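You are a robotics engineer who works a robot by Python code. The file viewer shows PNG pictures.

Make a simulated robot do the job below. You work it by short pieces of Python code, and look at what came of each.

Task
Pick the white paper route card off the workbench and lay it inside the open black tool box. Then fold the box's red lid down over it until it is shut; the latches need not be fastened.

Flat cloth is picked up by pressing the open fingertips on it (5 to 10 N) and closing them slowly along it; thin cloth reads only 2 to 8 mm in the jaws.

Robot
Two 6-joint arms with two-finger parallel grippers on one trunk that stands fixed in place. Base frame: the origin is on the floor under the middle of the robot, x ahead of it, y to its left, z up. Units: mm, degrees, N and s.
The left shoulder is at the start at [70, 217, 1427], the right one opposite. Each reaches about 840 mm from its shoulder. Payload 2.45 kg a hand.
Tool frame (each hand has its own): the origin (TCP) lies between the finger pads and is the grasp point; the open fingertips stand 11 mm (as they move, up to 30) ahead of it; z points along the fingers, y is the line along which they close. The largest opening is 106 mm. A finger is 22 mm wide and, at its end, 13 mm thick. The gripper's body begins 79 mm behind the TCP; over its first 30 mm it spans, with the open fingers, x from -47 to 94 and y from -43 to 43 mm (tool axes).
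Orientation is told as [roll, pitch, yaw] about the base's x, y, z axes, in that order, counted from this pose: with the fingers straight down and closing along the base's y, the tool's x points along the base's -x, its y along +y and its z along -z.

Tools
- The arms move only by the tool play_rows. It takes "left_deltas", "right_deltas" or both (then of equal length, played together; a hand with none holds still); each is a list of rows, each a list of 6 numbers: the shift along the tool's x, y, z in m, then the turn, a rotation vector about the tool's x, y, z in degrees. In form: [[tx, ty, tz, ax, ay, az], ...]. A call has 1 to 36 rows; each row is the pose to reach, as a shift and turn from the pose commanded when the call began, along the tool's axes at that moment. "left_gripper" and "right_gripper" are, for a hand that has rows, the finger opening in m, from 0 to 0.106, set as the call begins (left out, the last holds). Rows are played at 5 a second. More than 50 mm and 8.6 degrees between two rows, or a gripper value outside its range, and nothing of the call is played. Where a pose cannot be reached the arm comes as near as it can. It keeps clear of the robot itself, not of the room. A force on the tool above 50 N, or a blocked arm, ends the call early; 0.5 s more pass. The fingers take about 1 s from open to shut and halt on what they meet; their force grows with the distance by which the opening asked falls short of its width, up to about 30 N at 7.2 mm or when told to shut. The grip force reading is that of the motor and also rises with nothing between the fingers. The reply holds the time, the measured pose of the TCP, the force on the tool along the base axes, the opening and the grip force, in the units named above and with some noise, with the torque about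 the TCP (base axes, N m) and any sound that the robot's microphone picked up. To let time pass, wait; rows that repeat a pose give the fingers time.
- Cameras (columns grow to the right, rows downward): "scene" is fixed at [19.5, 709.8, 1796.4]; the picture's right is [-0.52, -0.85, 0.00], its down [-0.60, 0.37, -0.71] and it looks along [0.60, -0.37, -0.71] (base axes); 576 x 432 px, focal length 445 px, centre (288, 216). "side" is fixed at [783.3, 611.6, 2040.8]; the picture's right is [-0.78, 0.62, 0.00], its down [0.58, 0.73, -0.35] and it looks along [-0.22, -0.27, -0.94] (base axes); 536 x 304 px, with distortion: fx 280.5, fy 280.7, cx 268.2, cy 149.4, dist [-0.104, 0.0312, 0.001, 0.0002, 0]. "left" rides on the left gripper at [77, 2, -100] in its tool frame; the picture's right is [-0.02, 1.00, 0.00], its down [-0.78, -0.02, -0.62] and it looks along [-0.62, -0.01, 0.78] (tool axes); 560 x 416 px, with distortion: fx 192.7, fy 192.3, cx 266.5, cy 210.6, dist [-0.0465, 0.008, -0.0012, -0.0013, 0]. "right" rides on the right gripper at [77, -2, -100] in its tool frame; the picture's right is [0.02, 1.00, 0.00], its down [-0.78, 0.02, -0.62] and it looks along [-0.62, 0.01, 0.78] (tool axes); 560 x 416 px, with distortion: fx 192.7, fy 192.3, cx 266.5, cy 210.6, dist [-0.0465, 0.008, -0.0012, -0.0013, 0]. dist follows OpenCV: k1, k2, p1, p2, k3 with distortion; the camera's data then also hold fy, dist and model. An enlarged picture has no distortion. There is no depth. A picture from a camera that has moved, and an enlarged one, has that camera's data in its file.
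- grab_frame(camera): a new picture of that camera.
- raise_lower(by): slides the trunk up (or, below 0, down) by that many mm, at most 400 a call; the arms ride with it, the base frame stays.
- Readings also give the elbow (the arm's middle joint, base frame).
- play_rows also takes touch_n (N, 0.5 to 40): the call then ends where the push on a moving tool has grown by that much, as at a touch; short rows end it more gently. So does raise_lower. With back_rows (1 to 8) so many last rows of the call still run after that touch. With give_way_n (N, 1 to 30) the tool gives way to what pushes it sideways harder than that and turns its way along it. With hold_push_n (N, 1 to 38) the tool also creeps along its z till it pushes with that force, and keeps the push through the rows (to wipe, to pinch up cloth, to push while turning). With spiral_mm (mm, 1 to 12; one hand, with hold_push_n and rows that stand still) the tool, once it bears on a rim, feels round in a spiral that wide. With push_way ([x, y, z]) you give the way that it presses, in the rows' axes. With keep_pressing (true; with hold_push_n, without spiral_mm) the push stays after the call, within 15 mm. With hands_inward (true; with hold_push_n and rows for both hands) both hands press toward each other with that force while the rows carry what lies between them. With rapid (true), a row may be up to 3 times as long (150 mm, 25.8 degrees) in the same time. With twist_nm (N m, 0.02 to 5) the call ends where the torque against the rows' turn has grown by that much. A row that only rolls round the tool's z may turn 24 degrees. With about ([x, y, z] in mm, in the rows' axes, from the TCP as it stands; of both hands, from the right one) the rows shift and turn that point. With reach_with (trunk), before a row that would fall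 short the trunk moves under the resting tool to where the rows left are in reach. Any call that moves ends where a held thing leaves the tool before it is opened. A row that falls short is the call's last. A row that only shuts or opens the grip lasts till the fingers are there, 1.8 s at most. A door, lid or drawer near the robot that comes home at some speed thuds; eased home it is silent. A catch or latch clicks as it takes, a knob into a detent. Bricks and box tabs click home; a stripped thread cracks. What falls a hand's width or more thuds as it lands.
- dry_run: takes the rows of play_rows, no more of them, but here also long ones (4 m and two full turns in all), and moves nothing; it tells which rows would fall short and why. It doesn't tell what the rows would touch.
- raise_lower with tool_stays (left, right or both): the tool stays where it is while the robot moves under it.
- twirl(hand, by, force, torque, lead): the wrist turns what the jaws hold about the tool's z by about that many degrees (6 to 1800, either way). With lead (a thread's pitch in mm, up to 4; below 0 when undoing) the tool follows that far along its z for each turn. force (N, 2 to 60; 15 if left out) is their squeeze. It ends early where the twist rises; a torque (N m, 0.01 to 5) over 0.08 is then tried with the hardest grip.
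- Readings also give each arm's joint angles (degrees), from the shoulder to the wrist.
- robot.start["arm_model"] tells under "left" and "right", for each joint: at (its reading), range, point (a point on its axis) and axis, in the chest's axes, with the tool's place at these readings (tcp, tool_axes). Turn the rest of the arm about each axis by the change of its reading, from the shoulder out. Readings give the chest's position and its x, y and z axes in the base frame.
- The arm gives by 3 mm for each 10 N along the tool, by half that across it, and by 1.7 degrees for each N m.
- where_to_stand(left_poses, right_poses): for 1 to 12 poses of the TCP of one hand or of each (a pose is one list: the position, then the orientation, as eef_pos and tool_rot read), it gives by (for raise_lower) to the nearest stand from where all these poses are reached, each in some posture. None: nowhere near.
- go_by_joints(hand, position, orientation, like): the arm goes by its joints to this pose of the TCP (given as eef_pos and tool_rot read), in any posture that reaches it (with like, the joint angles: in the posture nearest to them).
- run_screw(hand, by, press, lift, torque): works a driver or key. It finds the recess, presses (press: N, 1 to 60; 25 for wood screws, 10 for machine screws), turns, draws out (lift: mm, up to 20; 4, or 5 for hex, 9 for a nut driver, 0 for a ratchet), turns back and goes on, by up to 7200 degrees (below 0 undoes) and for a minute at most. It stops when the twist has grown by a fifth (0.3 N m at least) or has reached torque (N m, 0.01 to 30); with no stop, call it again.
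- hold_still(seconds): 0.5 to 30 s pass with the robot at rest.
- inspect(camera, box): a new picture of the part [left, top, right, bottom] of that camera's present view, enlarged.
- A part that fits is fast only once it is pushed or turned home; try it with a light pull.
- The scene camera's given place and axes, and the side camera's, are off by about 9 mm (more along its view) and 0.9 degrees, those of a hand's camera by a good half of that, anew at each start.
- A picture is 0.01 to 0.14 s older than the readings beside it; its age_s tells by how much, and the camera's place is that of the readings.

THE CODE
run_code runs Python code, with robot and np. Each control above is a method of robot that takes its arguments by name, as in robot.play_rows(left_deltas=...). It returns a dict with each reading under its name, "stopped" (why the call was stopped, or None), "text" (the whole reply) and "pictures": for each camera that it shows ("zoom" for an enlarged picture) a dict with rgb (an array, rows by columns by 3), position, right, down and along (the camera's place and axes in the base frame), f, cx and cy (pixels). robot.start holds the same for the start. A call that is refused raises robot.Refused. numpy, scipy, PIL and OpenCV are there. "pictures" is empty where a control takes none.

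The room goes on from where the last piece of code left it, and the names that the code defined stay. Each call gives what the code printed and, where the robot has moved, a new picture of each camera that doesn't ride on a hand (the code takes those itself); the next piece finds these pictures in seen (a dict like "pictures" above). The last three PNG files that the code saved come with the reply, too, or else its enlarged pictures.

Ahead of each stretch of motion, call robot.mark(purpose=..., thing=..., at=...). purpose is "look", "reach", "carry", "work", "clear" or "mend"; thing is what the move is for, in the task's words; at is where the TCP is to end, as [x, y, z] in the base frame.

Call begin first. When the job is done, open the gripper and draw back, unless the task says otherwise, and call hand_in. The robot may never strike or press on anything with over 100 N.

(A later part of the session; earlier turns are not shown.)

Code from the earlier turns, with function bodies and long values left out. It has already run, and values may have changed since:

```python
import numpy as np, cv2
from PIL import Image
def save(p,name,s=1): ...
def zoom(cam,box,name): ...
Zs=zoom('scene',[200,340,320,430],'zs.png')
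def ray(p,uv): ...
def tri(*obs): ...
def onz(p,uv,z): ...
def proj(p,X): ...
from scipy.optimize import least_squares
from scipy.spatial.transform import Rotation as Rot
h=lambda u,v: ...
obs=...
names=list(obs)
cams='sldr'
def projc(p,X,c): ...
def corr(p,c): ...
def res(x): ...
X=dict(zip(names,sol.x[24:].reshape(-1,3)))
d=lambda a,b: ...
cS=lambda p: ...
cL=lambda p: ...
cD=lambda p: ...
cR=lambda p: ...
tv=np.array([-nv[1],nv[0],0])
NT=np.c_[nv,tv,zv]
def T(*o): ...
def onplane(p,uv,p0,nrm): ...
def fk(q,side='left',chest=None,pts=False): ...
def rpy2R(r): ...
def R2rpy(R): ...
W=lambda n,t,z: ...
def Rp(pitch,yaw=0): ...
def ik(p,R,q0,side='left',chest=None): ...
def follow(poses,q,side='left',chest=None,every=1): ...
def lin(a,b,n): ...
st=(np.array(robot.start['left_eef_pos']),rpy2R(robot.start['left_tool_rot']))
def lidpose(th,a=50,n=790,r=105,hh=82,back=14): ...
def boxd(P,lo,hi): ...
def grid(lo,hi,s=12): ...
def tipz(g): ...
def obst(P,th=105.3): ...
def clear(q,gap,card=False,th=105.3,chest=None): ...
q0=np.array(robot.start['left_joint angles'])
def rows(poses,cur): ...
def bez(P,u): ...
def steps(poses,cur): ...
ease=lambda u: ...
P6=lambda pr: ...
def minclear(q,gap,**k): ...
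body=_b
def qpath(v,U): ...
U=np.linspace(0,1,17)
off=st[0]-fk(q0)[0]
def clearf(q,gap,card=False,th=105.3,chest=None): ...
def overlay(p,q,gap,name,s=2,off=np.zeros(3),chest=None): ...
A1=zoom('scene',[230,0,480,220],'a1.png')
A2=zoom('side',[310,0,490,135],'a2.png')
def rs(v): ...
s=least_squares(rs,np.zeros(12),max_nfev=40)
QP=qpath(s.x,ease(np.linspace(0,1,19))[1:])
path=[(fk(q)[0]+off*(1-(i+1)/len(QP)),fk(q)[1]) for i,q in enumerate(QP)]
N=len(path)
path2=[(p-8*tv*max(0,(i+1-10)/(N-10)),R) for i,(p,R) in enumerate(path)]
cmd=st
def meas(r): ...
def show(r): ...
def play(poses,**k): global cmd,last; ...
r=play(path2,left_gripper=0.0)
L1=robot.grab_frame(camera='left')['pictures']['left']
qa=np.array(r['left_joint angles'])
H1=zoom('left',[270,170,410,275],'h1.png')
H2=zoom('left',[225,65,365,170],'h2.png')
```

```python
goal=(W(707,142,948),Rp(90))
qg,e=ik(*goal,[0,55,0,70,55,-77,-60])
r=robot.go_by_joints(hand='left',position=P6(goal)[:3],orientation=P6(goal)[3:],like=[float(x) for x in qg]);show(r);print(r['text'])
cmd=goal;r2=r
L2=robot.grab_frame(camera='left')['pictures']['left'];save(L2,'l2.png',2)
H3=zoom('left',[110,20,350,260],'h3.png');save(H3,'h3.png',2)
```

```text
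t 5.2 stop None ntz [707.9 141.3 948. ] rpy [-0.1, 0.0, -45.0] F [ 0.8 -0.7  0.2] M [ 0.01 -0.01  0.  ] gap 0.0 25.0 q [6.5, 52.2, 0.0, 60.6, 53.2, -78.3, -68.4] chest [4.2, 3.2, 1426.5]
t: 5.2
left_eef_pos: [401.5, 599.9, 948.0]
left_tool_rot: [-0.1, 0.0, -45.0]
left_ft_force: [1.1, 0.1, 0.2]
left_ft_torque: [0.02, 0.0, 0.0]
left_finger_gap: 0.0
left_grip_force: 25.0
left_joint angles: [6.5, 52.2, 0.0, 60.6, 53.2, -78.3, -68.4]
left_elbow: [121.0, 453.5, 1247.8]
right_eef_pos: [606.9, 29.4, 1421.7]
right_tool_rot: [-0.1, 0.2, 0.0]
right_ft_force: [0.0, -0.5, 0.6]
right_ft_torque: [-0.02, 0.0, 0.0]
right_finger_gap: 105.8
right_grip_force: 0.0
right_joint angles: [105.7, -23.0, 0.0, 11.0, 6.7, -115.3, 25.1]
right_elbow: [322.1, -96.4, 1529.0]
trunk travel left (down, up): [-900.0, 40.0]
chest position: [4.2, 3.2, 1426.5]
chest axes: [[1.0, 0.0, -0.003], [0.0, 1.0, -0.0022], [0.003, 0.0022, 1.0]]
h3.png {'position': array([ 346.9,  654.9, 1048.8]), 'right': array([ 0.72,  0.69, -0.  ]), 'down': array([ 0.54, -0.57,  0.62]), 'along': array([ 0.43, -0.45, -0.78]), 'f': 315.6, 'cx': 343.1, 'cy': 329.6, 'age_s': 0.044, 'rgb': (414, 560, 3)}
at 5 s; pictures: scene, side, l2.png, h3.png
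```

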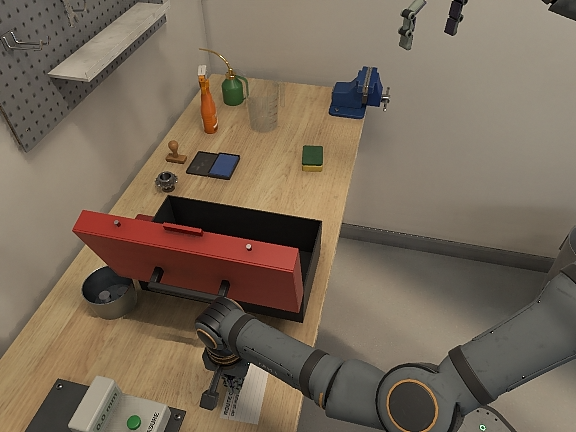

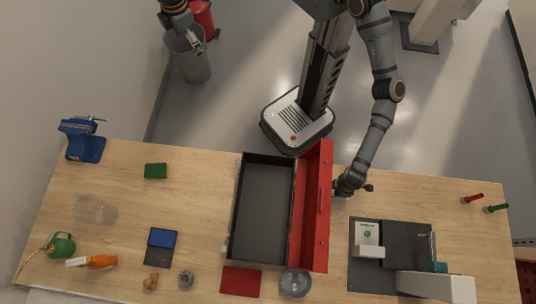

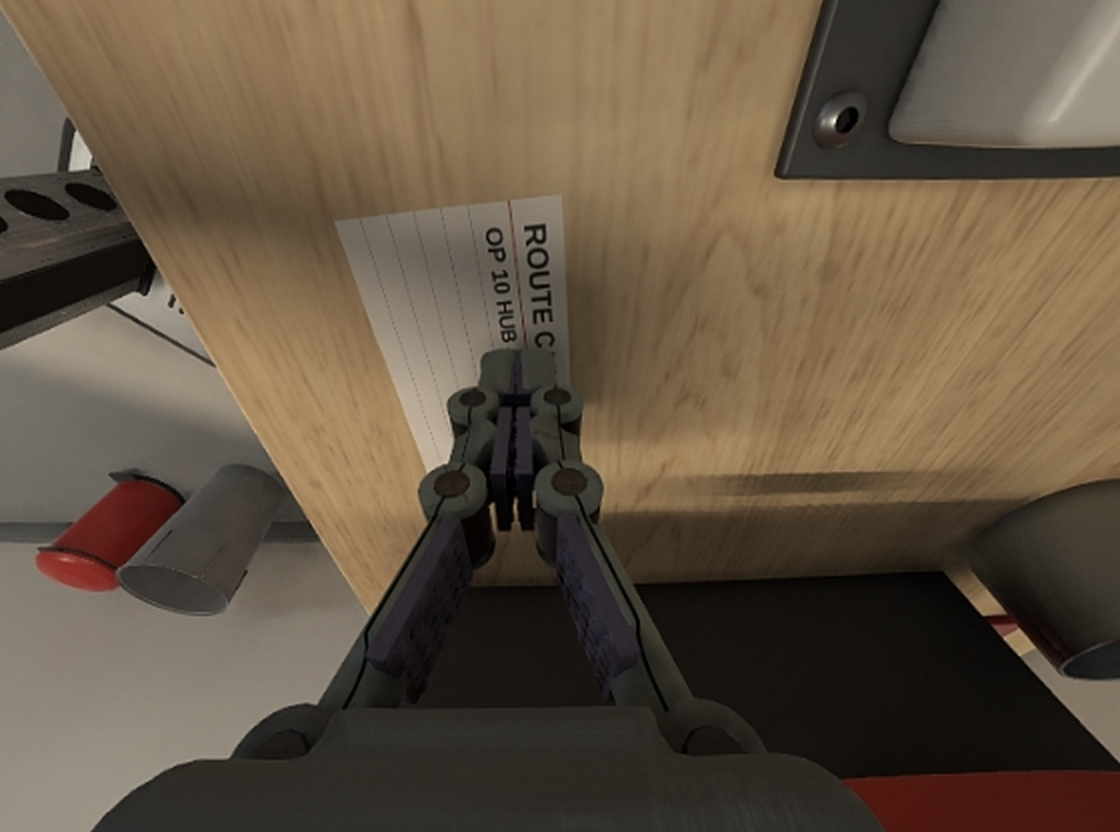

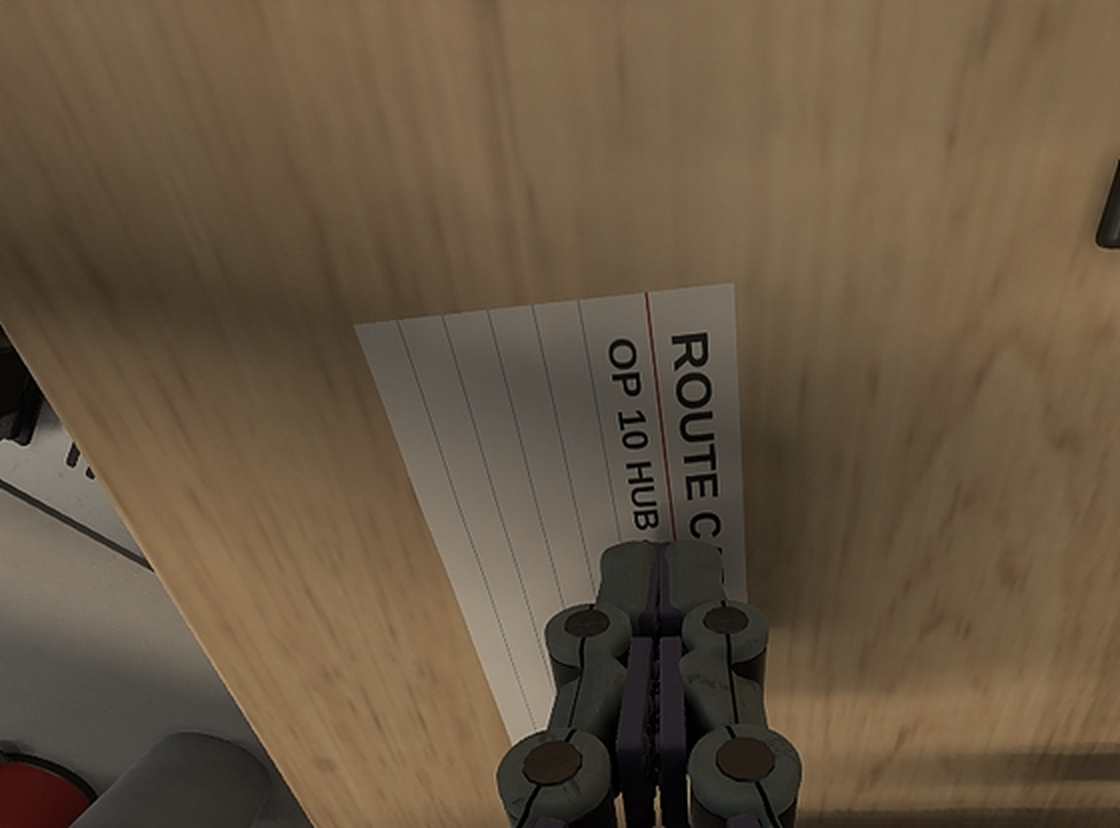

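```python
def corr(p,c):
    B=np.c_[p['right'],p['down'],p['along']]
    B2=B@Rot.from_rotvec(np.radians(c[3:])).as_matrix()
    q=dict(p);q['position']=p['position']+B@c[:3];q['right'],q['down'],q['along']=B2.T
    return q
projc=lambda p,X,c:proj(corr(p,c),X)
obs['c0']+=[('l',H2,h(772,273)),('l',H3,h(734,283))]
obs['c1']+=[('l',H2,h(561,716))];obs['c2']+=[('l',H2,h(334,618))]
obs['c3']+=[('l',H2,h(507,150)),('l',H3,h(354,325))]
obs['scr']+=[('l',H2,h(1081,347)),('l',L2,h(846,119))]
obs['btn']+=[('l',L1,h(830,206))];obs['scr2']+=[('l',L1,h(915,335))]
obs['E']+=[('l',L1,h(326,497))];obs['F']+=[('l',L1,h(349,426))];obs['G']+=[('l',L1,h(907,721))];obs['H']+=[('l',L1,h(957,680))];obs['I']+=[('l',L1,h(448,351))];obs['P2']+=[('l',L1,h(851,689))]
def res(x):
    C=dict(zip(cams,x[:24].reshape(4,6)));X=dict(zip(names,x[24:].reshape(-1,3)))
    r=[]
    for n in names:
        for c,p,uv in obs[n]:
            dist=np.linalg.norm(X[n]-p['position'])
            sg=0.7 if c!='l' else np.hypot(0.6,p['f']*np.hypot(.0012,.3/dist))
            r+=list((projc(p,X[n],C[c])-uv)/sg)
    for c in cams:
        k=1 if c in'sd' else .6
        r+=list(C[c][:3]/(5.5*k))+list(C[c][3:]/(.52*k))
    for g in(['c0','c1','c2','c3','C0','A0'],['A','B','C','D'],['E','G'],['F','H'],['P1','P2'],['J','K']):
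        z=np.array([X[n][2] for n in g]);r+=list((z-z.mean())/.5)
    r+=list((X['A']-X['A0'])[:2]/.7)+list((X['C']-X['C0'])[:2]/.7)
    return np.array(r)
sol=least_squares(res,np.r_[np.zeros(24),np.array([X[n] for n in names]).ravel()],loss='soft_l1')
CC=dict(zip(cams,sol.x[:24].reshape(4,6)));X=dict(zip(names,sol.x[24:].reshape(-1,3)))
print(sol.cost,CC)
for n in names:print(n,(X[n]@NT).round(1),[ (c,(projc(p,X[n],CC[c])-uv).round(1).tolist()) for c,p,uv in obs[n]])
zb=X['c0'][2]
for p,uv in[(H3,h(0,328)),(H3,h(313,827)),(H2,h(256,0)),(H2,h(0,765)),(L2,h(0,0))]:print(onz(cL(p),uv,zb)@NT)
print(onz(cS(Zs),(559,0),zb)@NT,onz(cS(Zs),(553,0),zb)@NT)
```

```text
29.07809829111757 {'s': array([ 3.81,  0.79, 13.58, -0.28, -0.24,  0.13]), 'l': array([ 6.13, -1.29,  9.52,  0.25,  0.01,  0.22]), 'd': array([ 5.  , -2.29,  2.31,  0.79,  0.29, -0.31]), 'r': array([ 2.95, -1.64, -6.55,  0.25,  0.81, -0.11])}
A [ 611.8 -252.  1024.7] [('s', [0.2, 0.2]), ('l', [0.1, 0.3]), ('r', [-1.2, 0.4]), ('d', [0.6, 0.2])]
B [1008.4 -251.5 1024.5] [('s', [0.0, -0.2]), ('l', [0.4, -0.2]), ('r', [-0.2, 0.5]), ('d', [0.2, -0.1])]
C [ 611.6  -45.7 1024.4] [('r', [0.4, -0.0]), ('d', [-0.2, -0.2])]
D [1007.7  -44.5 1024.6] [('r', [-0.1, -0.4]), ('d', [-0.1, 0.1])]
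C0 [611.5 -45.5 900.8] [('s', [-0.5, 0.1]), ('l', [-0.5, 0.0]), ('r', [-0.1, -0.0])]
A0 [ 611.9 -252.1  900.7] [('r', [0.4, -0.9]), ('l', [-0.5, 1.6])]
E [ 612.1   14.5 1228.3] [('s', [0.5, 0.3]), ('l', [-0.4, 0.8]), ('d', [0.2, 0.5]), ('l', [0.0, -0.2])]
F [ 611.7   56.1 1217.2] [('s', [-1.1, 0.4]), ('l', [-0.2, 0.3]), ('d', [-0.4, -0.4]), ('l', [-0.1, -0.6])]
G [1008.1   15.6 1228. ] [('s', [-0.3, -0.2]), ('d', [0.1, -0.2]), ('l', [-0.1, 0.1])]
H [1007.7   57.1 1216.9] [('s', [-0.4, 0.1]), ('d', [-0.0, -0.3]), ('l', [-0.2, 0.4])]
I [ 611.5    2.6 1018.1] [('s', [0.1, -0.1]), ('l', [0.1, -0.1]), ('l', [0.2, 0.1])]
J [ 611.4  -39.3 1028. ] [('l', [0.3, -0.9]), ('r', [0.3, 0.0]), ('d', [-1.0, 0.0])]
K [1008.5  -38.3 1027.9] [('r', [0.4, -0.6]), ('d', [-0.6, 0.1])]
P1 [ 690.5   34.1 1234.4] [('s', [0.2, -0.1]), ('l', [0.4, 0.1]), ('d', [-0.0, 0.0])]
P2 [ 929.2   34.6 1234.5] [('s', [0.2, -0.3]), ('d', [0.7, 0.5]), ('l', [-0.8, -0.1])]
c0 [723.1 195.4 900.7] [('s', [0.3, -0.2]), ('l', [0.1, 1.3]), ('d', [0.2, -0.0]), ('l', [0.1, -0.6]), ('l', [0.2, -0.3])]
c1 [732.5  69.4 900.7] [('s', [-0.0, -0.4]), ('l', [0.1, -0.7]), ('l', [0.3, -0.7])]
c2 [656.8  64.  901.1] [('s', [0.2, 0.2]), ('l', [-0.0, 0.1]), ('r', [-0.2, 0.5]), ('l', [0.4, -0.4])]
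c3 [647.7 189.8 900.8] [('s', [-0.1, 0.1]), ('l', [-0.4, 0.2]), ('d', [0.2, -0.3]), ('l', [0.1, -0.4]), ('l', [0.2, 0.4])]
btn [856.8 256.4 958.4] [('s', [0.1, 0.2]), ('l', [0.3, 0.1]), ('d', [0.5, 0.1]), ('l', [-0.3, 0.3])]
scr [801.1 214.5 909.4] [('s', [-0.2, -0.2]), ('l', [-0.0, -0.5]), ('d', [-0.1, 0.1]), ('l', [0.2, -0.6]), ('l', [0.0, 0.2])]
scr2 [1056.   214.1  909.8] [('s', [0.5, -0.2]), ('l', [0.4, 0.0]), ('d', [-0.1, 0.3]), ('l', [0.0, -0.3])]
gear [1098.3 -398.9  947.9] [('s', [-0.2, 0.3]), ('l', [-0.1, 0.5]), ('d', [-0.2, -0.3])]
pad [ 933.3 -581.4  916.3] [('s', [-0.2, 0.6]), ('l', [-0.6, 0.9]), ('d', [-0.0, -0.1])]
[576.94 191.12 900.7 ]
[576.81  30.96 900.7 ]
[576.09 190.69 900.7 ]
[576.34 -30.14 900.7 ]
[578.91 244.08 900.7 ]
[573.34 -11.47 900.7 ] [576.1  -10.83 900.7 ]
at 5 s; pictures: none, as the robot has not moved
```

```python
r=play([(W(708,140,z),Rp(90)) for z in(942,937,934,932,930,928,926,924,922,920)],touch_n=2.5);r3=r
print(r['text'].split('right_eef')[0])
H4=zoom('left',[160,60,340,240],'h4.png');save(H4,'h4.png',2)
p,R=meas(r)
for x in([11,0,28],[11,0,0],[11,13,28],[11,-13,28]):print(x,2*proj(cL(H4),p+R@np.array(x)),2*proj(H4,p+R@np.array(x)))
```

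```text
t 7.4 stop stopped in row 8 (left hand): the force on the tool changed by as much as was asked; the commanded pose now lies on the row's line, as far along as the tool got ntz [708.2 139.9 928.7] rpy [-0.2, 0.0, -45.0] F [1.1 0.1 0.7] M [0.03 0.01 0.  ] gap 0.0 24.5 q [9.2, 49.2, 0.0, 56.1, 50.1, -76.7, -70.8] chest [4.7, 3.3, 1426.5]
t: 7.4
left_eef_pos: [402.7, 599.1, 928.7]
left_tool_rot: [-0.2, 0.0, -45.0]
left_ft_force: [0.7, 0.8, 0.7]
left_ft_torque: [0.01, 0.03, 0.0]
left_finger_gap: 0.0
left_grip_force: 24.5
left_joint angles: [9.2, 49.2, 0.0, 56.1, 50.1, -76.7, -70.8]
left_elbow: [130.3, 442.0, 1239.8]

h4.png {'position': array([ 348.7,  654.4, 1029.3]), 'right': array([ 0.72,  0.69, -0.  ]), 'down': array([ 0.54, -0.57,  0.62]), 'along': array([ 0.43, -0.45, -0.78]), 'f': 428.7, 'cx': 317.7, 'cy': 347.0, 'age_s': 0.056, 'rgb': (414, 560, 3)}
[11, 0, 28] [600.6  525.77] [640.63 525.52]
[11, 0, 0] [594.36 626.37] [641.73 618.92]
[11, 13, 28] [684.73 523.66] [719.24 523.85]
[11, -13, 28] [516.7  527.88] [562.23 527.18]
at 7 s; pictures: scene, side, h4.png
```

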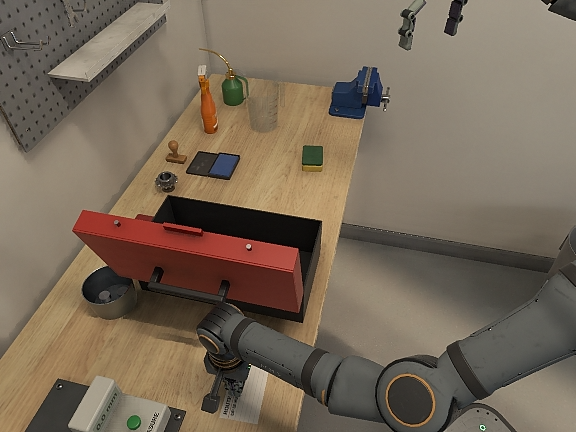

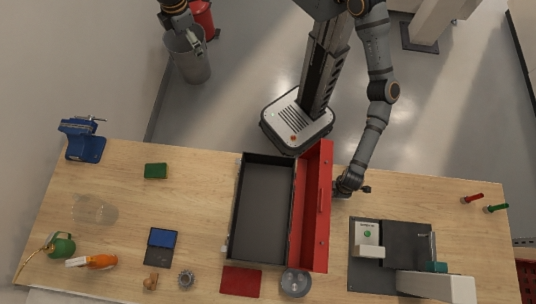

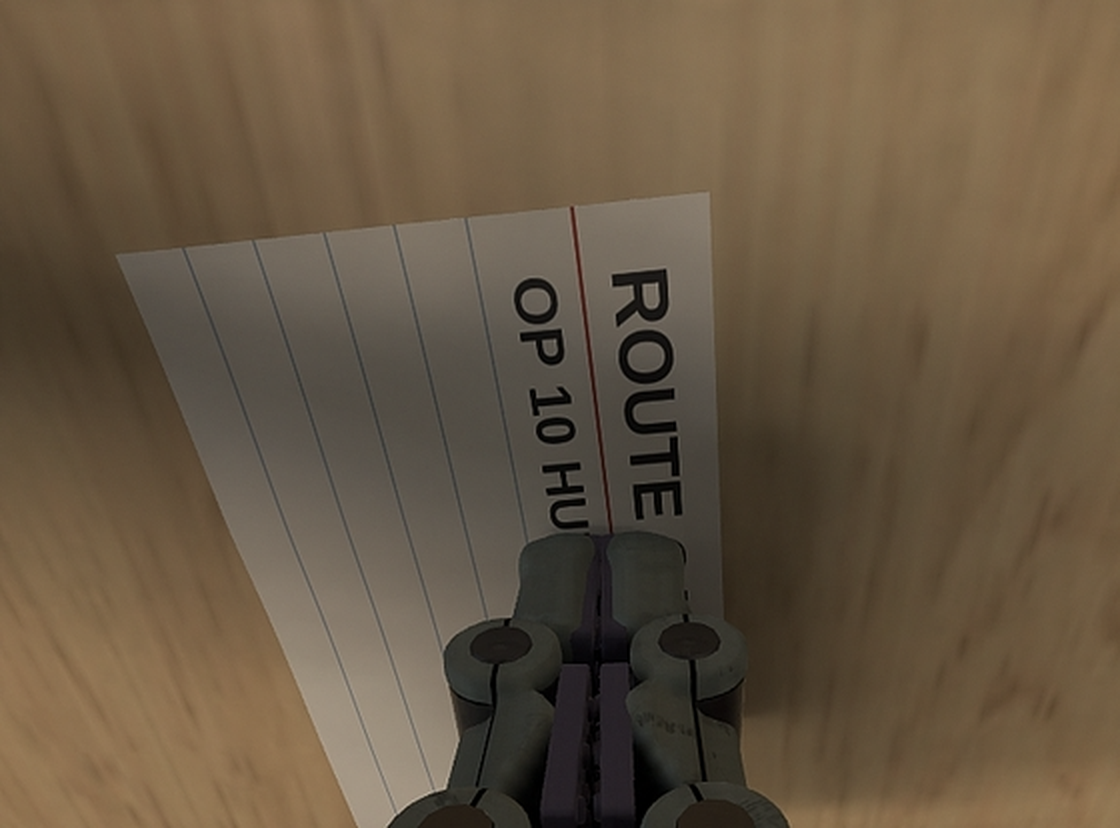

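```python
z0=928.7
cmd=(W(708,140,z0),Rp(90))
robot.mark(purpose='work',thing='route card',at=[float(x) for x in W(604,140,z0)])
poses=[cmd]*2+[(W(708-104*u,140,z0),Rp(90)) for u in ease(np.linspace(0,1,13))[1:]]
print(robot.dry_run(left_deltas=rows(poses,cmd))['text'])
r=play(poses,hold_push_n=4);r4=r
print(r['text'].split('right_eef')[0])
L3=robot.grab_frame(camera='left')['pictures']['left'];save(L3,'l3.png',2)
H5=zoom('left',[160,60,340,240],'h5.png');save(H5,'h5.png',2)
```

```text
every row is in reach
t 10.7 stop None ntz [604.7 138.  927.9] rpy [0.2, 0.1, -45.2] F [1.2 0.5 4.6] M [-0.05 -0.06  0.01] gap 0.0 25.1 q [-24.9, 64.5, 0.0, 87.9, 65.2, -63.9, -47.2] chest [3.1, 3.0, 1427.4]
t: 10.7
left_eef_pos: [330.8, 524.7, 927.9]
left_tool_rot: [0.2, 0.1, -45.2]
left_ft_force: [0.5, 1.2, 4.6]
left_ft_torque: [0.01, -0.08, 0.01]
left_finger_gap: 0.0
left_grip_force: 25.1
left_joint angles: [-24.9, 64.5, 0.0, 87.9, 65.2, -63.9, -47.2]
left_elbow: [43.3, 487.4, 1297.6]

h5.png {'position': array([ 276.6,  580.9, 1029.5]), 'right': array([0.72, 0.69, 0.  ]), 'down': array([ 0.54, -0.57,  0.62]), 'along': array([ 0.43, -0.45, -0.78]), 'f': 428.7, 'cx': 317.7, 'cy': 347.0, 'age_s': 0.03, 'rgb': (414, 560, 3)}
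at 11 s; pictures: scene, side, l3.png, h5.png
```

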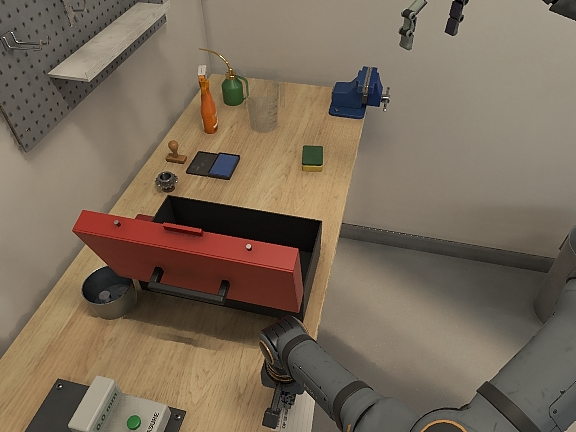

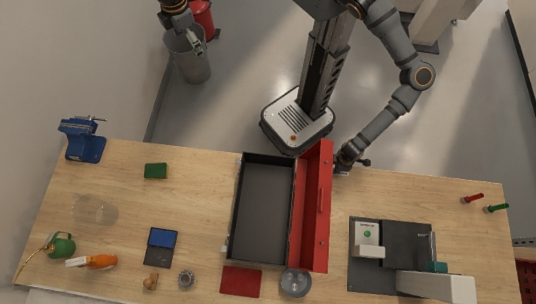

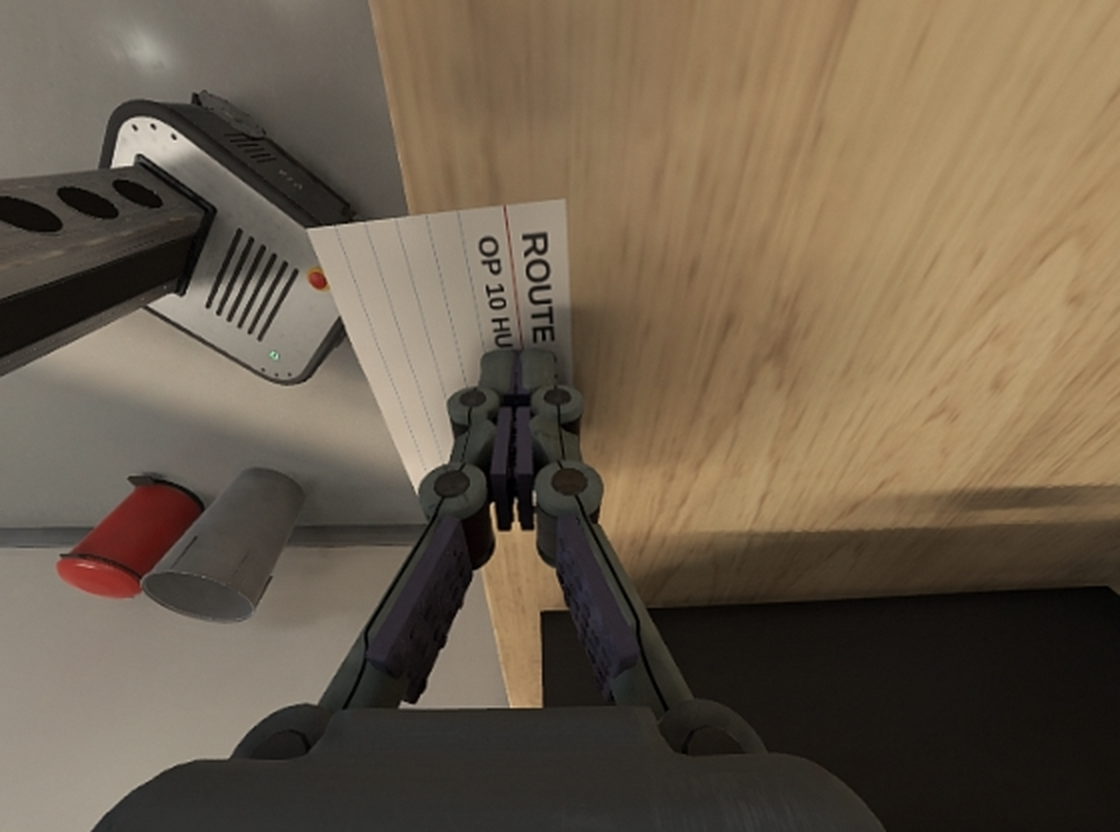

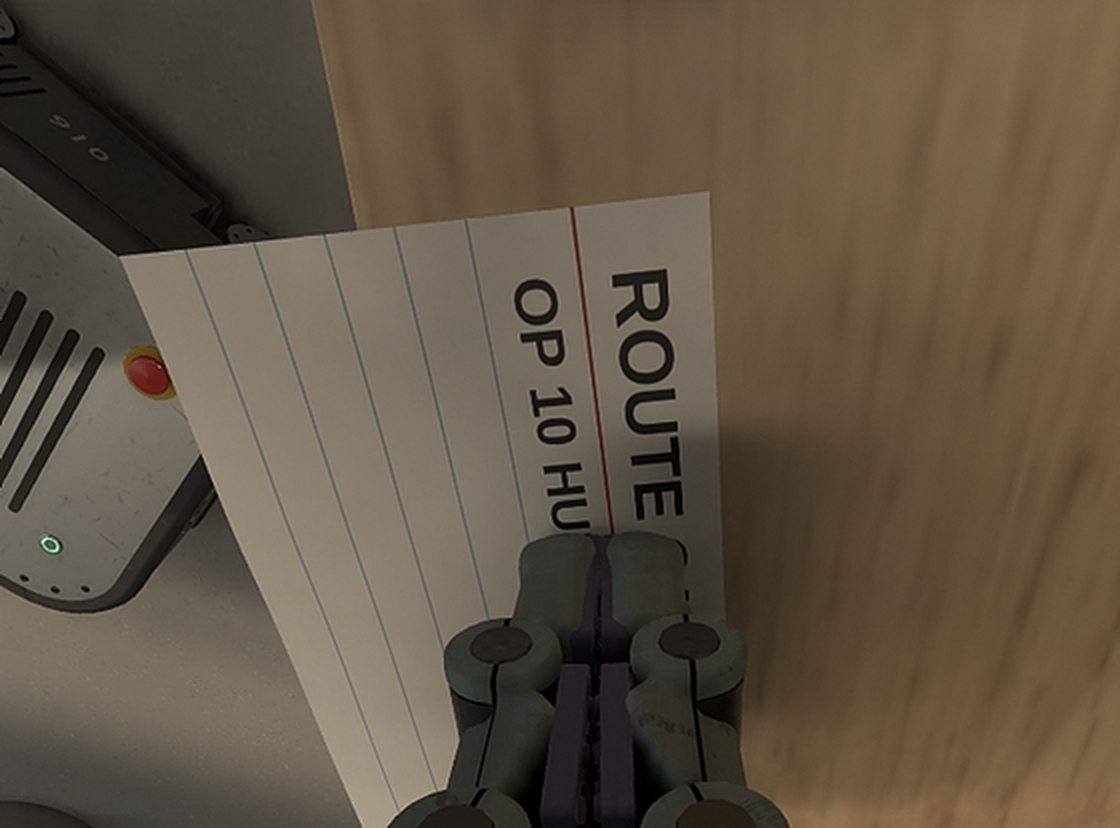

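```python
zb=900.3
for uv in[(121,256),(709,192),(357,229),(312,0)]:print(onz(cL(H5),h(*uv),zb)@NT)
def tip(n,t,z,pitch,yaw=0):
    R=Rp(pitch,yaw);return W(n,t,z)-28.5*R[:,2],R
lift=[tip(604,140,904,90),tip(602,140,912,89),tip(596,139,921,86)]
swing=[]
for u in ease(np.linspace(0,1,16))[1:]:
    v=bez([[596,139,921],[555,135,955],[480,129,925],[526,127,901]],u)
    swing.append(tip(*v,86-83*u))
cmd=(W(604,140,926.7),Rp(90))
print(steps(lift+swing,cmd),robot.dry_run(left_deltas=rows(lift+swing+[tip(568,127,901,3)],cmd))['text'])
q=np.array(r['left_joint angles'])
for p,R in lift+swing:
    q,e=ik(p,R,q);P=(body(32)@R.T+p)@NT
    print((p@NT).round(0),q.round(0),round(e,1),'card',boxd(P,[543,60,898],[630,195,901]).min().round(0),clear(q,32))
```

```text
[546.11 189.09 900.3 ]
[620.98 194.22 900.3 ]
[576.86 191.33 900.3 ]
[577.04 213.74 900.3 ]
(np.float64(14.800043003737532), np.float64(7.323674074074064)) left hand would fall short: row 4, 5, 6, 7, 8, 9, 10, 11, 12, 13, 14, 15, 16, 17, 18, 19 (row 4: the arm can't take that pose from this posture; short by 6.0 mm and 2.0 degrees; another posture of the arm reaches the last pose; with reach_with the robot looks for a place from which the rows are in reach)
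[604. 140. 932.] [-24.  65.   0.  88.  66. -64. -48.] 0.0 card 3.0 {'lid': (76, 42), 'hdl': (97, 92), 'box': (142, 143), 'bench': (7, 139), 'gauge': (148, 162)}
[602. 140. 940.] [-29.  69.   0.  90.  68. -61. -44.] 0.0 card 11.0 {'lid': (74, 41), 'hdl': (100, 97), 'box': (142, 147), 'bench': (14, 147), 'gauge': (153, 170)}
[594. 139. 949.] [-41.  82.   0.  96.  73. -48. -34.] 0.0 card 18.0 {'lid': (70, 42), 'hdl': (113, 111), 'box': (141, 151), 'bench': (22, 156), 'gauge': (166, 187)}
[589. 139. 952.] [-48.  90.   0.  99.  72. -41. -26.] 4.6 card 20.0 {'lid': (66, 42), 'hdl': (120, 118), 'box': (137, 148), 'bench': (22, 155), 'gauge': (172, 197)}
[581. 138. 956.] [-49.  90.   0. 102.  62. -41. -16.] 12.4 card 22.0 {'lid': (59, 44), 'hdl': (132, 130), 'box': (131, 143), 'bench': (20, 153), 'gauge': (179, 212)}
[570. 137. 959.] [-51.  90.   0. 107.  47. -43.  -1.] 19.2 card 23.0 {'lid': (59, 59), 'hdl': (151, 152), 'box': (126, 142), 'bench': (19, 152), 'gauge': (191, 235)}
[557. 136. 961.] [-55.  90.   0. 113.  29. -47.  16.] 21.6 card 23.0 {'lid': (76, 84), 'hdl': (175, 184), 'box': (128, 152), 'bench': (24, 155), 'gauge': (206, 264)}
[543. 135. 961.] [-61.  90.   0. 118.  11. -52.  31.] 17.7 card 25.0 {'lid': (95, 117), 'hdl': (201, 220), 'box': (142, 174), 'bench': (35, 165), 'gauge': (220, 294)}
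[528. 134. 959.] [-66.  88.   0. 121.  -3. -57.  40.] 7.4 card 29.0 {'lid': (118, 148), 'hdl': (216, 251), 'box': (162, 199), 'bench': (46, 177), 'gauge': (234, 320)}
[514. 133. 955.] [-61.  66.   0. 122. -17. -58.  26.] 0.0 card 31.0 {'lid': (139, 175), 'hdl': (228, 280), 'box': (179, 220), 'bench': (55, 186), 'gauge': (246, 343)}
[502. 132. 950.] [-58.  45.   0. 120. -33. -55.  16.] 0.0 card 35.0 {'lid': (149, 201), 'hdl': (242, 307), 'box': (182, 237), 'bench': (60, 191), 'gauge': (258, 366)}
[493. 131. 942.] [-55.  31.   0. 116. -51. -50.  16.] 0.0 card 37.0 {'lid': (157, 222), 'hdl': (254, 331), 'box': (185, 252), 'bench': (64, 195), 'gauge': (268, 385)}
[487. 130. 934.] [-53.  22.   0. 110. -68. -46.  23.] 0.0 card 38.0 {'lid': (161, 239), 'hdl': (261, 350), 'box': (188, 264), 'bench': (66, 197), 'gauge': (276, 400)}
[485. 129. 926.] [-50.  17.   0. 103. -84. -46.  33.] 0.0 card 37.0 {'lid': (164, 250), 'hdl': (266, 365), 'box': (189, 272), 'bench': (65, 196), 'gauge': (280, 409)}
[486. 128. 918.] [-46.  13.   0.  96. -97. -48.  43.] 0.0 card 34.0 {'lid': (166, 257), 'hdl': (269, 375), 'box': (189, 274), 'bench': (63, 193), 'gauge': (281, 413)}
[489. 128. 911.] [ -43.   12.    0.   89. -106.  -52.   50.] 0.0 card 29.0 {'lid': (167, 260), 'hdl': (270, 381), 'box': (187, 274), 'bench': (58, 188), 'gauge': (279, 413)}
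[494. 127. 906.] [ -39.   11.    0.   83. -112.  -55.   55.] 0.0 card 25.0 {'lid': (167, 262), 'hdl': (270, 385), 'box': (186, 271), 'bench': (52, 183), 'gauge': (277, 410)}
[498. 127. 902.] [ -37.   10.    0.   78. -116.  -58.   59.] 0.0 card 22.0 {'lid': (166, 262), 'hdl': (269, 386), 'box': (185, 268), 'bench': (48, 179), 'gauge': (274, 407)}
at 11 s; pictures: scene, side
```

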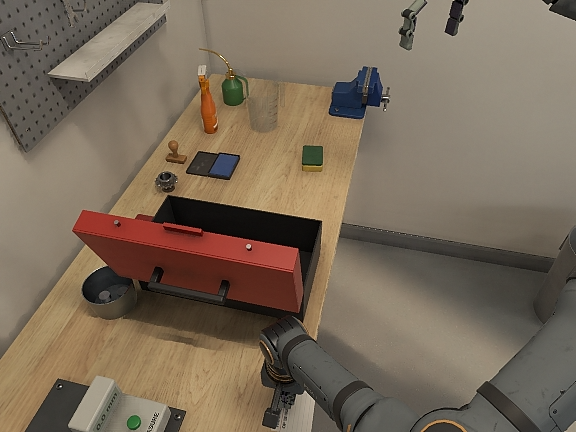

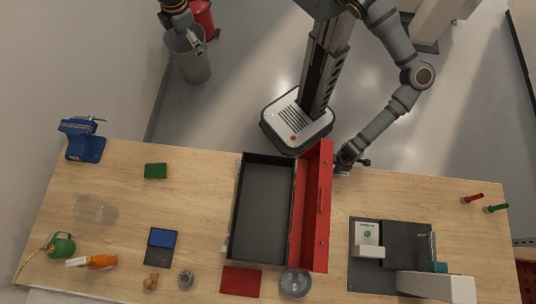

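```python
def tip2(n,t,z,pitch,lean=0):
    R=Rp(pitch)@Rot.from_euler('y',lean,degrees=True).as_matrix();return W(n,t,z)-28.5*R[:,2],R
lift=[tip2(604,139,904,90),tip2(603,138,911,89,1.5),tip2(600,135,918,86,4)]
swing=[]
for u in ease(np.linspace(0,1,16))[1:]:
    v=bez([[600,135,918,4],[570,120,948,12],[480,120,928,5],[526,127,901,0]],u)
    swing.append(tip2(*v[:3],86-83*u,v[3]))
print(steps(lift+swing,cmd),robot.dry_run(left_deltas=rows(lift+swing+[tip(568,127,901,3)],cmd))['text'])
q=np.array(r['left_joint angles'])
for p,R in lift+swing:
    q,e=ik(p,R,q);P=(body(32)@R.T+p)@NT
    print((p@NT).round(0),q.round(0),round(e,1),'card',boxd(P,[543,60,898],[630,195,901]).min().round(0),clear(q,32))
```

```text
(np.float64(15.20562177763491), np.float64(7.359426810056439)) every row is in reach
[604. 139. 932.] [-24.  65.   0.  88.  66. -65. -48.] 0.0 card 3.0 {'lid': (75, 41), 'hdl': (97, 92), 'box': (141, 142), 'bench': (7, 139), 'gauge': (148, 162)}
[603. 137. 939.] [-26.  66.   0.  90.  64. -65. -44.] 0.0 card 9.0 {'lid': (68, 33), 'hdl': (98, 93), 'box': (137, 140), 'bench': (13, 146), 'gauge': (152, 170)}
[598. 133. 946.] [-28.  68.   0.  95.  60. -64. -37.] 0.0 card 14.0 {'lid': (57, 22), 'hdl': (106, 101), 'box': (129, 133), 'bench': (18, 152), 'gauge': (164, 187)}
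[594. 131. 949.] [-32.  71.   0.  98.  57. -62. -31.] 0.0 card 16.0 {'lid': (53, 24), 'hdl': (116, 111), 'box': (126, 132), 'bench': (20, 154), 'gauge': (170, 199)}
[587. 129. 952.] [-37.  75.   0. 103.  53. -58. -22.] 0.0 card 17.0 {'lid': (48, 33), 'hdl': (130, 126), 'box': (123, 133), 'bench': (23, 156), 'gauge': (178, 216)}
[577. 126. 955.] [-43.  80.   0. 108.  45. -55.  -9.] 0.0 card 18.0 {'lid': (50, 51), 'hdl': (147, 148), 'box': (121, 136), 'bench': (25, 158), 'gauge': (189, 238)}
[565. 124. 957.] [-47.  81.   0. 113.  33. -56.   3.] 0.0 card 18.0 {'lid': (64, 71), 'hdl': (166, 174), 'box': (121, 144), 'bench': (29, 161), 'gauge': (202, 262)}
[551. 122. 957.] [-48.  73.   0. 117.  18. -62.   6.] 0.0 card 17.0 {'lid': (79, 96), 'hdl': (187, 204), 'box': (127, 156), 'bench': (35, 166), 'gauge': (215, 289)}
[536. 120. 956.] [-48.  60.   0. 120.   2. -66.   5.] 0.0 card 20.0 {'lid': (97, 125), 'hdl': (206, 236), 'box': (139, 173), 'bench': (42, 172), 'gauge': (229, 316)}
[521. 120. 953.] [-48.  47.   0. 121. -15. -66.   2.] 0.0 card 24.0 {'lid': (120, 155), 'hdl': (220, 267), 'box': (154, 193), 'bench': (49, 178), 'gauge': (243, 342)}
[508. 119. 948.] [-49.  34.   0. 119. -32. -61.   2.] 0.0 card 28.0 {'lid': (136, 183), 'hdl': (235, 296), 'box': (172, 213), 'bench': (54, 185), 'gauge': (256, 365)}
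[497. 120. 942.] [-50.  24.   0. 115. -49. -54.   7.] 0.0 card 32.0 {'lid': (146, 208), 'hdl': (249, 323), 'box': (176, 233), 'bench': (59, 191), 'gauge': (267, 385)}
[490. 121. 934.] [-49.  18.   0. 110. -66. -49.  16.] 0.0 card 35.0 {'lid': (155, 228), 'hdl': (257, 344), 'box': (180, 250), 'bench': (63, 194), 'gauge': (275, 400)}
[486. 122. 926.] [-48.  14.   0. 103. -82. -48.  28.] 0.0 card 35.0 {'lid': (159, 242), 'hdl': (264, 361), 'box': (183, 262), 'bench': (63, 195), 'gauge': (280, 410)}
[487. 123. 919.] [-45.  12.   0.  96. -96. -49.  40.] 0.0 card 33.0 {'lid': (163, 252), 'hdl': (267, 373), 'box': (185, 268), 'bench': (62, 192), 'gauge': (281, 414)}
[490. 125. 912.] [ -42.   11.    0.   89. -105.  -52.   48.] 0.0 card 29.0 {'lid': (165, 258), 'hdl': (269, 380), 'box': (185, 270), 'bench': (58, 188), 'gauge': (280, 413)}
[494. 126. 906.] [ -39.   11.    0.   83. -112.  -55.   55.] 0.0 card 25.0 {'lid': (166, 261), 'hdl': (269, 384), 'box': (185, 270), 'bench': (52, 183), 'gauge': (277, 410)}
[498. 127. 902.] [ -37.   10.    0.   78. -116.  -58.   59.] 0.0 card 22.0 {'lid': (166, 262), 'hdl': (269, 386), 'box': (185, 268), 'bench': (48, 179), 'gauge': (274, 407)}
at 11 s; pictures: scene, side
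```

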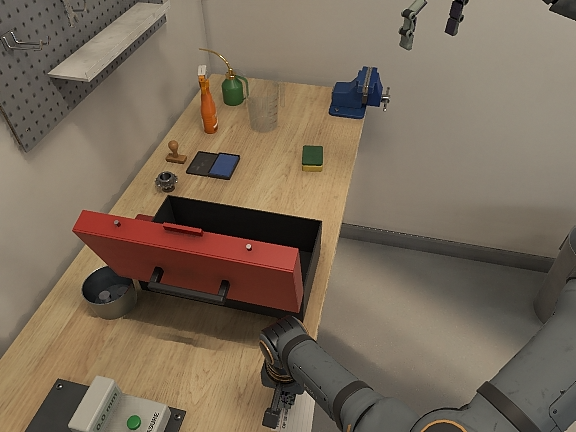

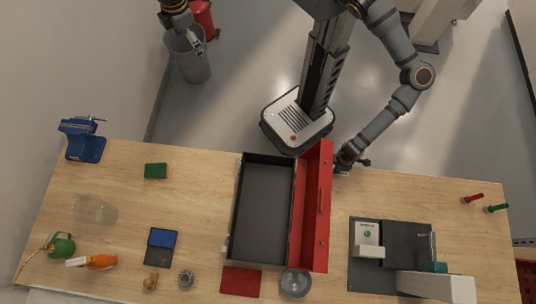

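```python
lift=[tip2(604,139,904,90),tip2(603,138,910,89,1.5),tip2(602,135,915,85,4)]
swing=[]
for u in ease(np.linspace(0,1,16))[1:]:
    v=bez([[602,135,915,4],[590,120,932,14],[535,120,938,10],[490,123,918,3],[526,127,901,0]],u)
    swing.append(tip2(*v[:3],85-82*u,v[3]))
print(steps(lift+swing,cmd),robot.dry_run(left_deltas=rows(lift+swing+[tip(568,127,901,3)],cmd))['text'])
q=np.array(r['left_joint angles'])
for p,R in lift+swing:
    q,e=ik(p,R,q);P=(body(32)@R.T+p)@NT
    print((p@NT).round(0),q.round(0),round(e,1),'card',boxd(P,[543,60,898],[630,195,901]).min().round(0),clear(q,32))
```

```text
(np.float64(15.789047315369926), np.float64(7.324716261772607)) every row is in reach
[604. 139. 932.] [-24.  65.   0.  88.  66. -65. -48.] 0.0 card 3.0 {'lid': (75, 41), 'hdl': (97, 92), 'box': (141, 142), 'bench': (7, 139), 'gauge': (148, 162)}
[603. 137. 938.] [-25.  66.   0.  90.  64. -65. -44.] 0.0 card 8.0 {'lid': (69, 33), 'hdl': (98, 93), 'box': (136, 139), 'bench': (12, 145), 'gauge': (152, 170)}
[600. 133. 943.] [-28.  67.   0.  95.  58. -64. -37.] 0.0 card 11.0 {'lid': (58, 24), 'hdl': (107, 102), 'box': (129, 132), 'bench': (14, 149), 'gauge': (163, 187)}
[596. 131. 945.] [-30.  68.   0.  98.  54. -63. -32.] 0.0 card 11.0 {'lid': (52, 24), 'hdl': (115, 110), 'box': (125, 129), 'bench': (15, 150), 'gauge': (168, 198)}
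[591. 128. 948.] [-32.  69.   0. 102.  48. -63. -25.] 0.0 card 12.0 {'lid': (46, 29), 'hdl': (128, 124), 'box': (120, 126), 'bench': (16, 150), 'gauge': (175, 214)}
[583. 124. 950.] [-35.  69.   0. 106.  39. -63. -17.] 0.0 card 13.0 {'lid': (45, 45), 'hdl': (144, 143), 'box': (116, 127), 'bench': (19, 151), 'gauge': (184, 234)}
[572. 122. 952.] [-38.  67.   0. 111.  28. -65.  -9.] 0.0 card 13.0 {'lid': (57, 63), 'hdl': (161, 168), 'box': (114, 133), 'bench': (21, 154), 'gauge': (196, 258)}
[559. 119. 953.] [-41.  62.   0. 115.  15. -67.  -4.] 0.0 card 12.0 {'lid': (71, 87), 'hdl': (182, 197), 'box': (119, 144), 'bench': (25, 157), 'gauge': (208, 284)}
[544. 118. 952.] [-43.  53.   0. 118.   0. -68.  -2.] 0.0 card 11.0 {'lid': (89, 116), 'hdl': (202, 228), 'box': (130, 162), 'bench': (32, 163), 'gauge': (222, 310)}
[528. 118. 949.] [-45.  43.   0. 119. -16. -66.  -2.] 0.0 card 17.0 {'lid': (112, 147), 'hdl': (216, 260), 'box': (146, 183), 'bench': (41, 170), 'gauge': (237, 336)}
[514. 118. 945.] [-47.  32.   0. 117. -33. -61.   0.] 0.0 card 21.0 {'lid': (133, 177), 'hdl': (231, 291), 'box': (166, 206), 'bench': (48, 178), 'gauge': (251, 361)}
[501. 119. 939.] [-49.  24.   0. 114. -49. -54.   6.] 0.0 card 27.0 {'lid': (144, 204), 'hdl': (247, 319), 'box': (174, 229), 'bench': (54, 186), 'gauge': (263, 382)}
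[493. 121. 932.] [-49.  18.   0. 109. -67. -49.  17.] 0.0 card 32.0 {'lid': (154, 226), 'hdl': (256, 343), 'box': (179, 248), 'bench': (59, 191), 'gauge': (273, 398)}
[488. 122. 925.] [-47.  14.   0. 102. -83. -48.  29.] 0.0 card 34.0 {'lid': (160, 241), 'hdl': (263, 361), 'box': (183, 261), 'bench': (62, 193), 'gauge': (279, 409)}
[487. 124. 917.] [-45.  12.   0.  95. -96. -49.  40.] 0.0 card 32.0 {'lid': (164, 252), 'hdl': (268, 373), 'box': (185, 268), 'bench': (61, 192), 'gauge': (281, 413)}
[489. 125. 911.] [ -42.   11.    0.   88. -106.  -52.   49.] 0.0 card 29.0 {'lid': (166, 258), 'hdl': (270, 381), 'box': (186, 271), 'bench': (58, 188), 'gauge': (280, 413)}
[494. 126. 906.] [ -39.   11.    0.   82. -112.  -55.   55.] 0.0 card 25.0 {'lid': (166, 261), 'hdl': (270, 384), 'box': (185, 270), 'bench': (52, 183), 'gauge': (277, 410)}
[498. 127. 902.] [ -37.   10.    0.   78. -116.  -58.   59.] 0.0 card 22.0 {'lid': (166, 262), 'hdl': (269, 386), 'box': (185, 268), 'bench': (48, 179), 'gauge': (274, 407)}
at 11 s; pictures: scene, side
```

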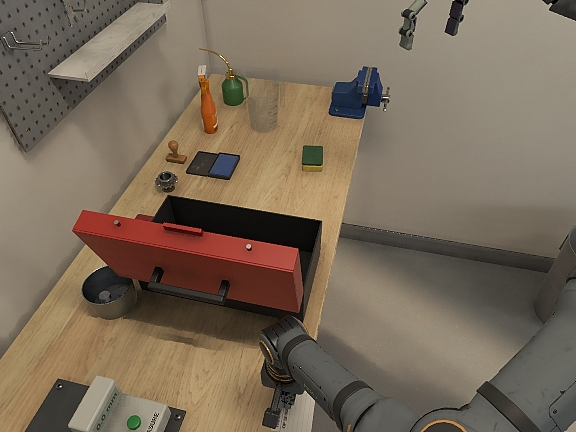

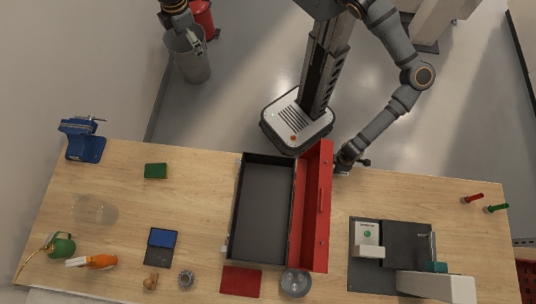

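```python
def play(poses,**k):
    global cmd,last
    r=robot.play_rows(left_deltas=rows(poses,cmd),**k);last=r
    r['short']='out of reach' in r['text']
    cmd=poses[-1] if not(r['stopped'] or r['short']) else meas(r)
    show(r)
    for l in r['text'].split('\n'):
        if not l.startswith(('left_','right_','t:','chest','trunk')):print('  >',l)
    return r
robot.mark(purpose='reach',thing='route card',at=[float(x) for x in tip(569,127,901,3)[0]])
r=play(lift)
err=meas(r)[0]-cmd[0];print('err',err@NT)
if np.linalg.norm(err)<4 and not r['stopped']:
    r=play(swing,left_gripper=0.032);r5=r
    print('err',(meas(r)[0]-swing[-1][0])@NT)
L4=robot.grab_frame(camera='left')['pictures']['left'];save(L4,'l4.png',2)
H6=zoom('left',[190,90,330,220],'h6.png');save(H6,'h6.png',2)
H7=zoom('scene',[250,350,360,432],'h7.png');save(H7,'h7.png',2)
```

```text
t 12.2 stop None ntz [598.9 132.5 943.1] rpy [4.7, 4.1, -44.7] F [-0.2 -0.8 -0.6] M [-0.01 -0.04 -0.06] gap 0.0 24.7 q [-29.4, 68.9, 0.0, 95.9, 58.8, -63.2, -35.5] chest [4.4, 3.3, 1427.8]
  > left joints allow a turn about the tool's z of: [130.0, -200.0]
err [-0.65 -0.48 -0.22]
t 15.8 stop None ntz [496.6 125.4 903.2] rpy [87.1, 0.0, -45.1] F [ 0.6 -0.1  0.5] M [ 0.01 -0.03  0.  ] gap 32.0 0.0 q [-37.3, 10.3, 0.0, 78.5, -115.8, -58.1, 58.7] chest [2.6, 1.0, 1426.1]
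  > left joints allow a turn about the tool's z of: [230.0, -110.0]
err [-0.98 -1.62  0.71]
h6.png {'position': array([137. , 425.6, 910.9]), 'right': array([0.05, 0.02, 1.  ]), 'down': array([ 0.11, -0.99,  0.01]), 'along': array([ 0.99,  0.11, -0.05]), 'f': 599.7, 'cx': 300.1, 'cy': 383.9, 'age_s': 0.037, 'rgb': (414, 560, 3)}
h7.png {'position': array([  19.5,  709.8, 1796.4]), 'right': array([-0.52, -0.85,  0.  ]), 'down': array([-0.6 ,  0.37, -0.71]), 'along': array([ 0.6 , -0.37, -0.71]), 'f': 2327.9, 'cx': 199.0, 'cy': -699.1, 'age_s': 0.094, 'rgb': (432, 576, 3)}
at 16 s; pictures: scene, side, l4.png, h6.png, h7.png
```

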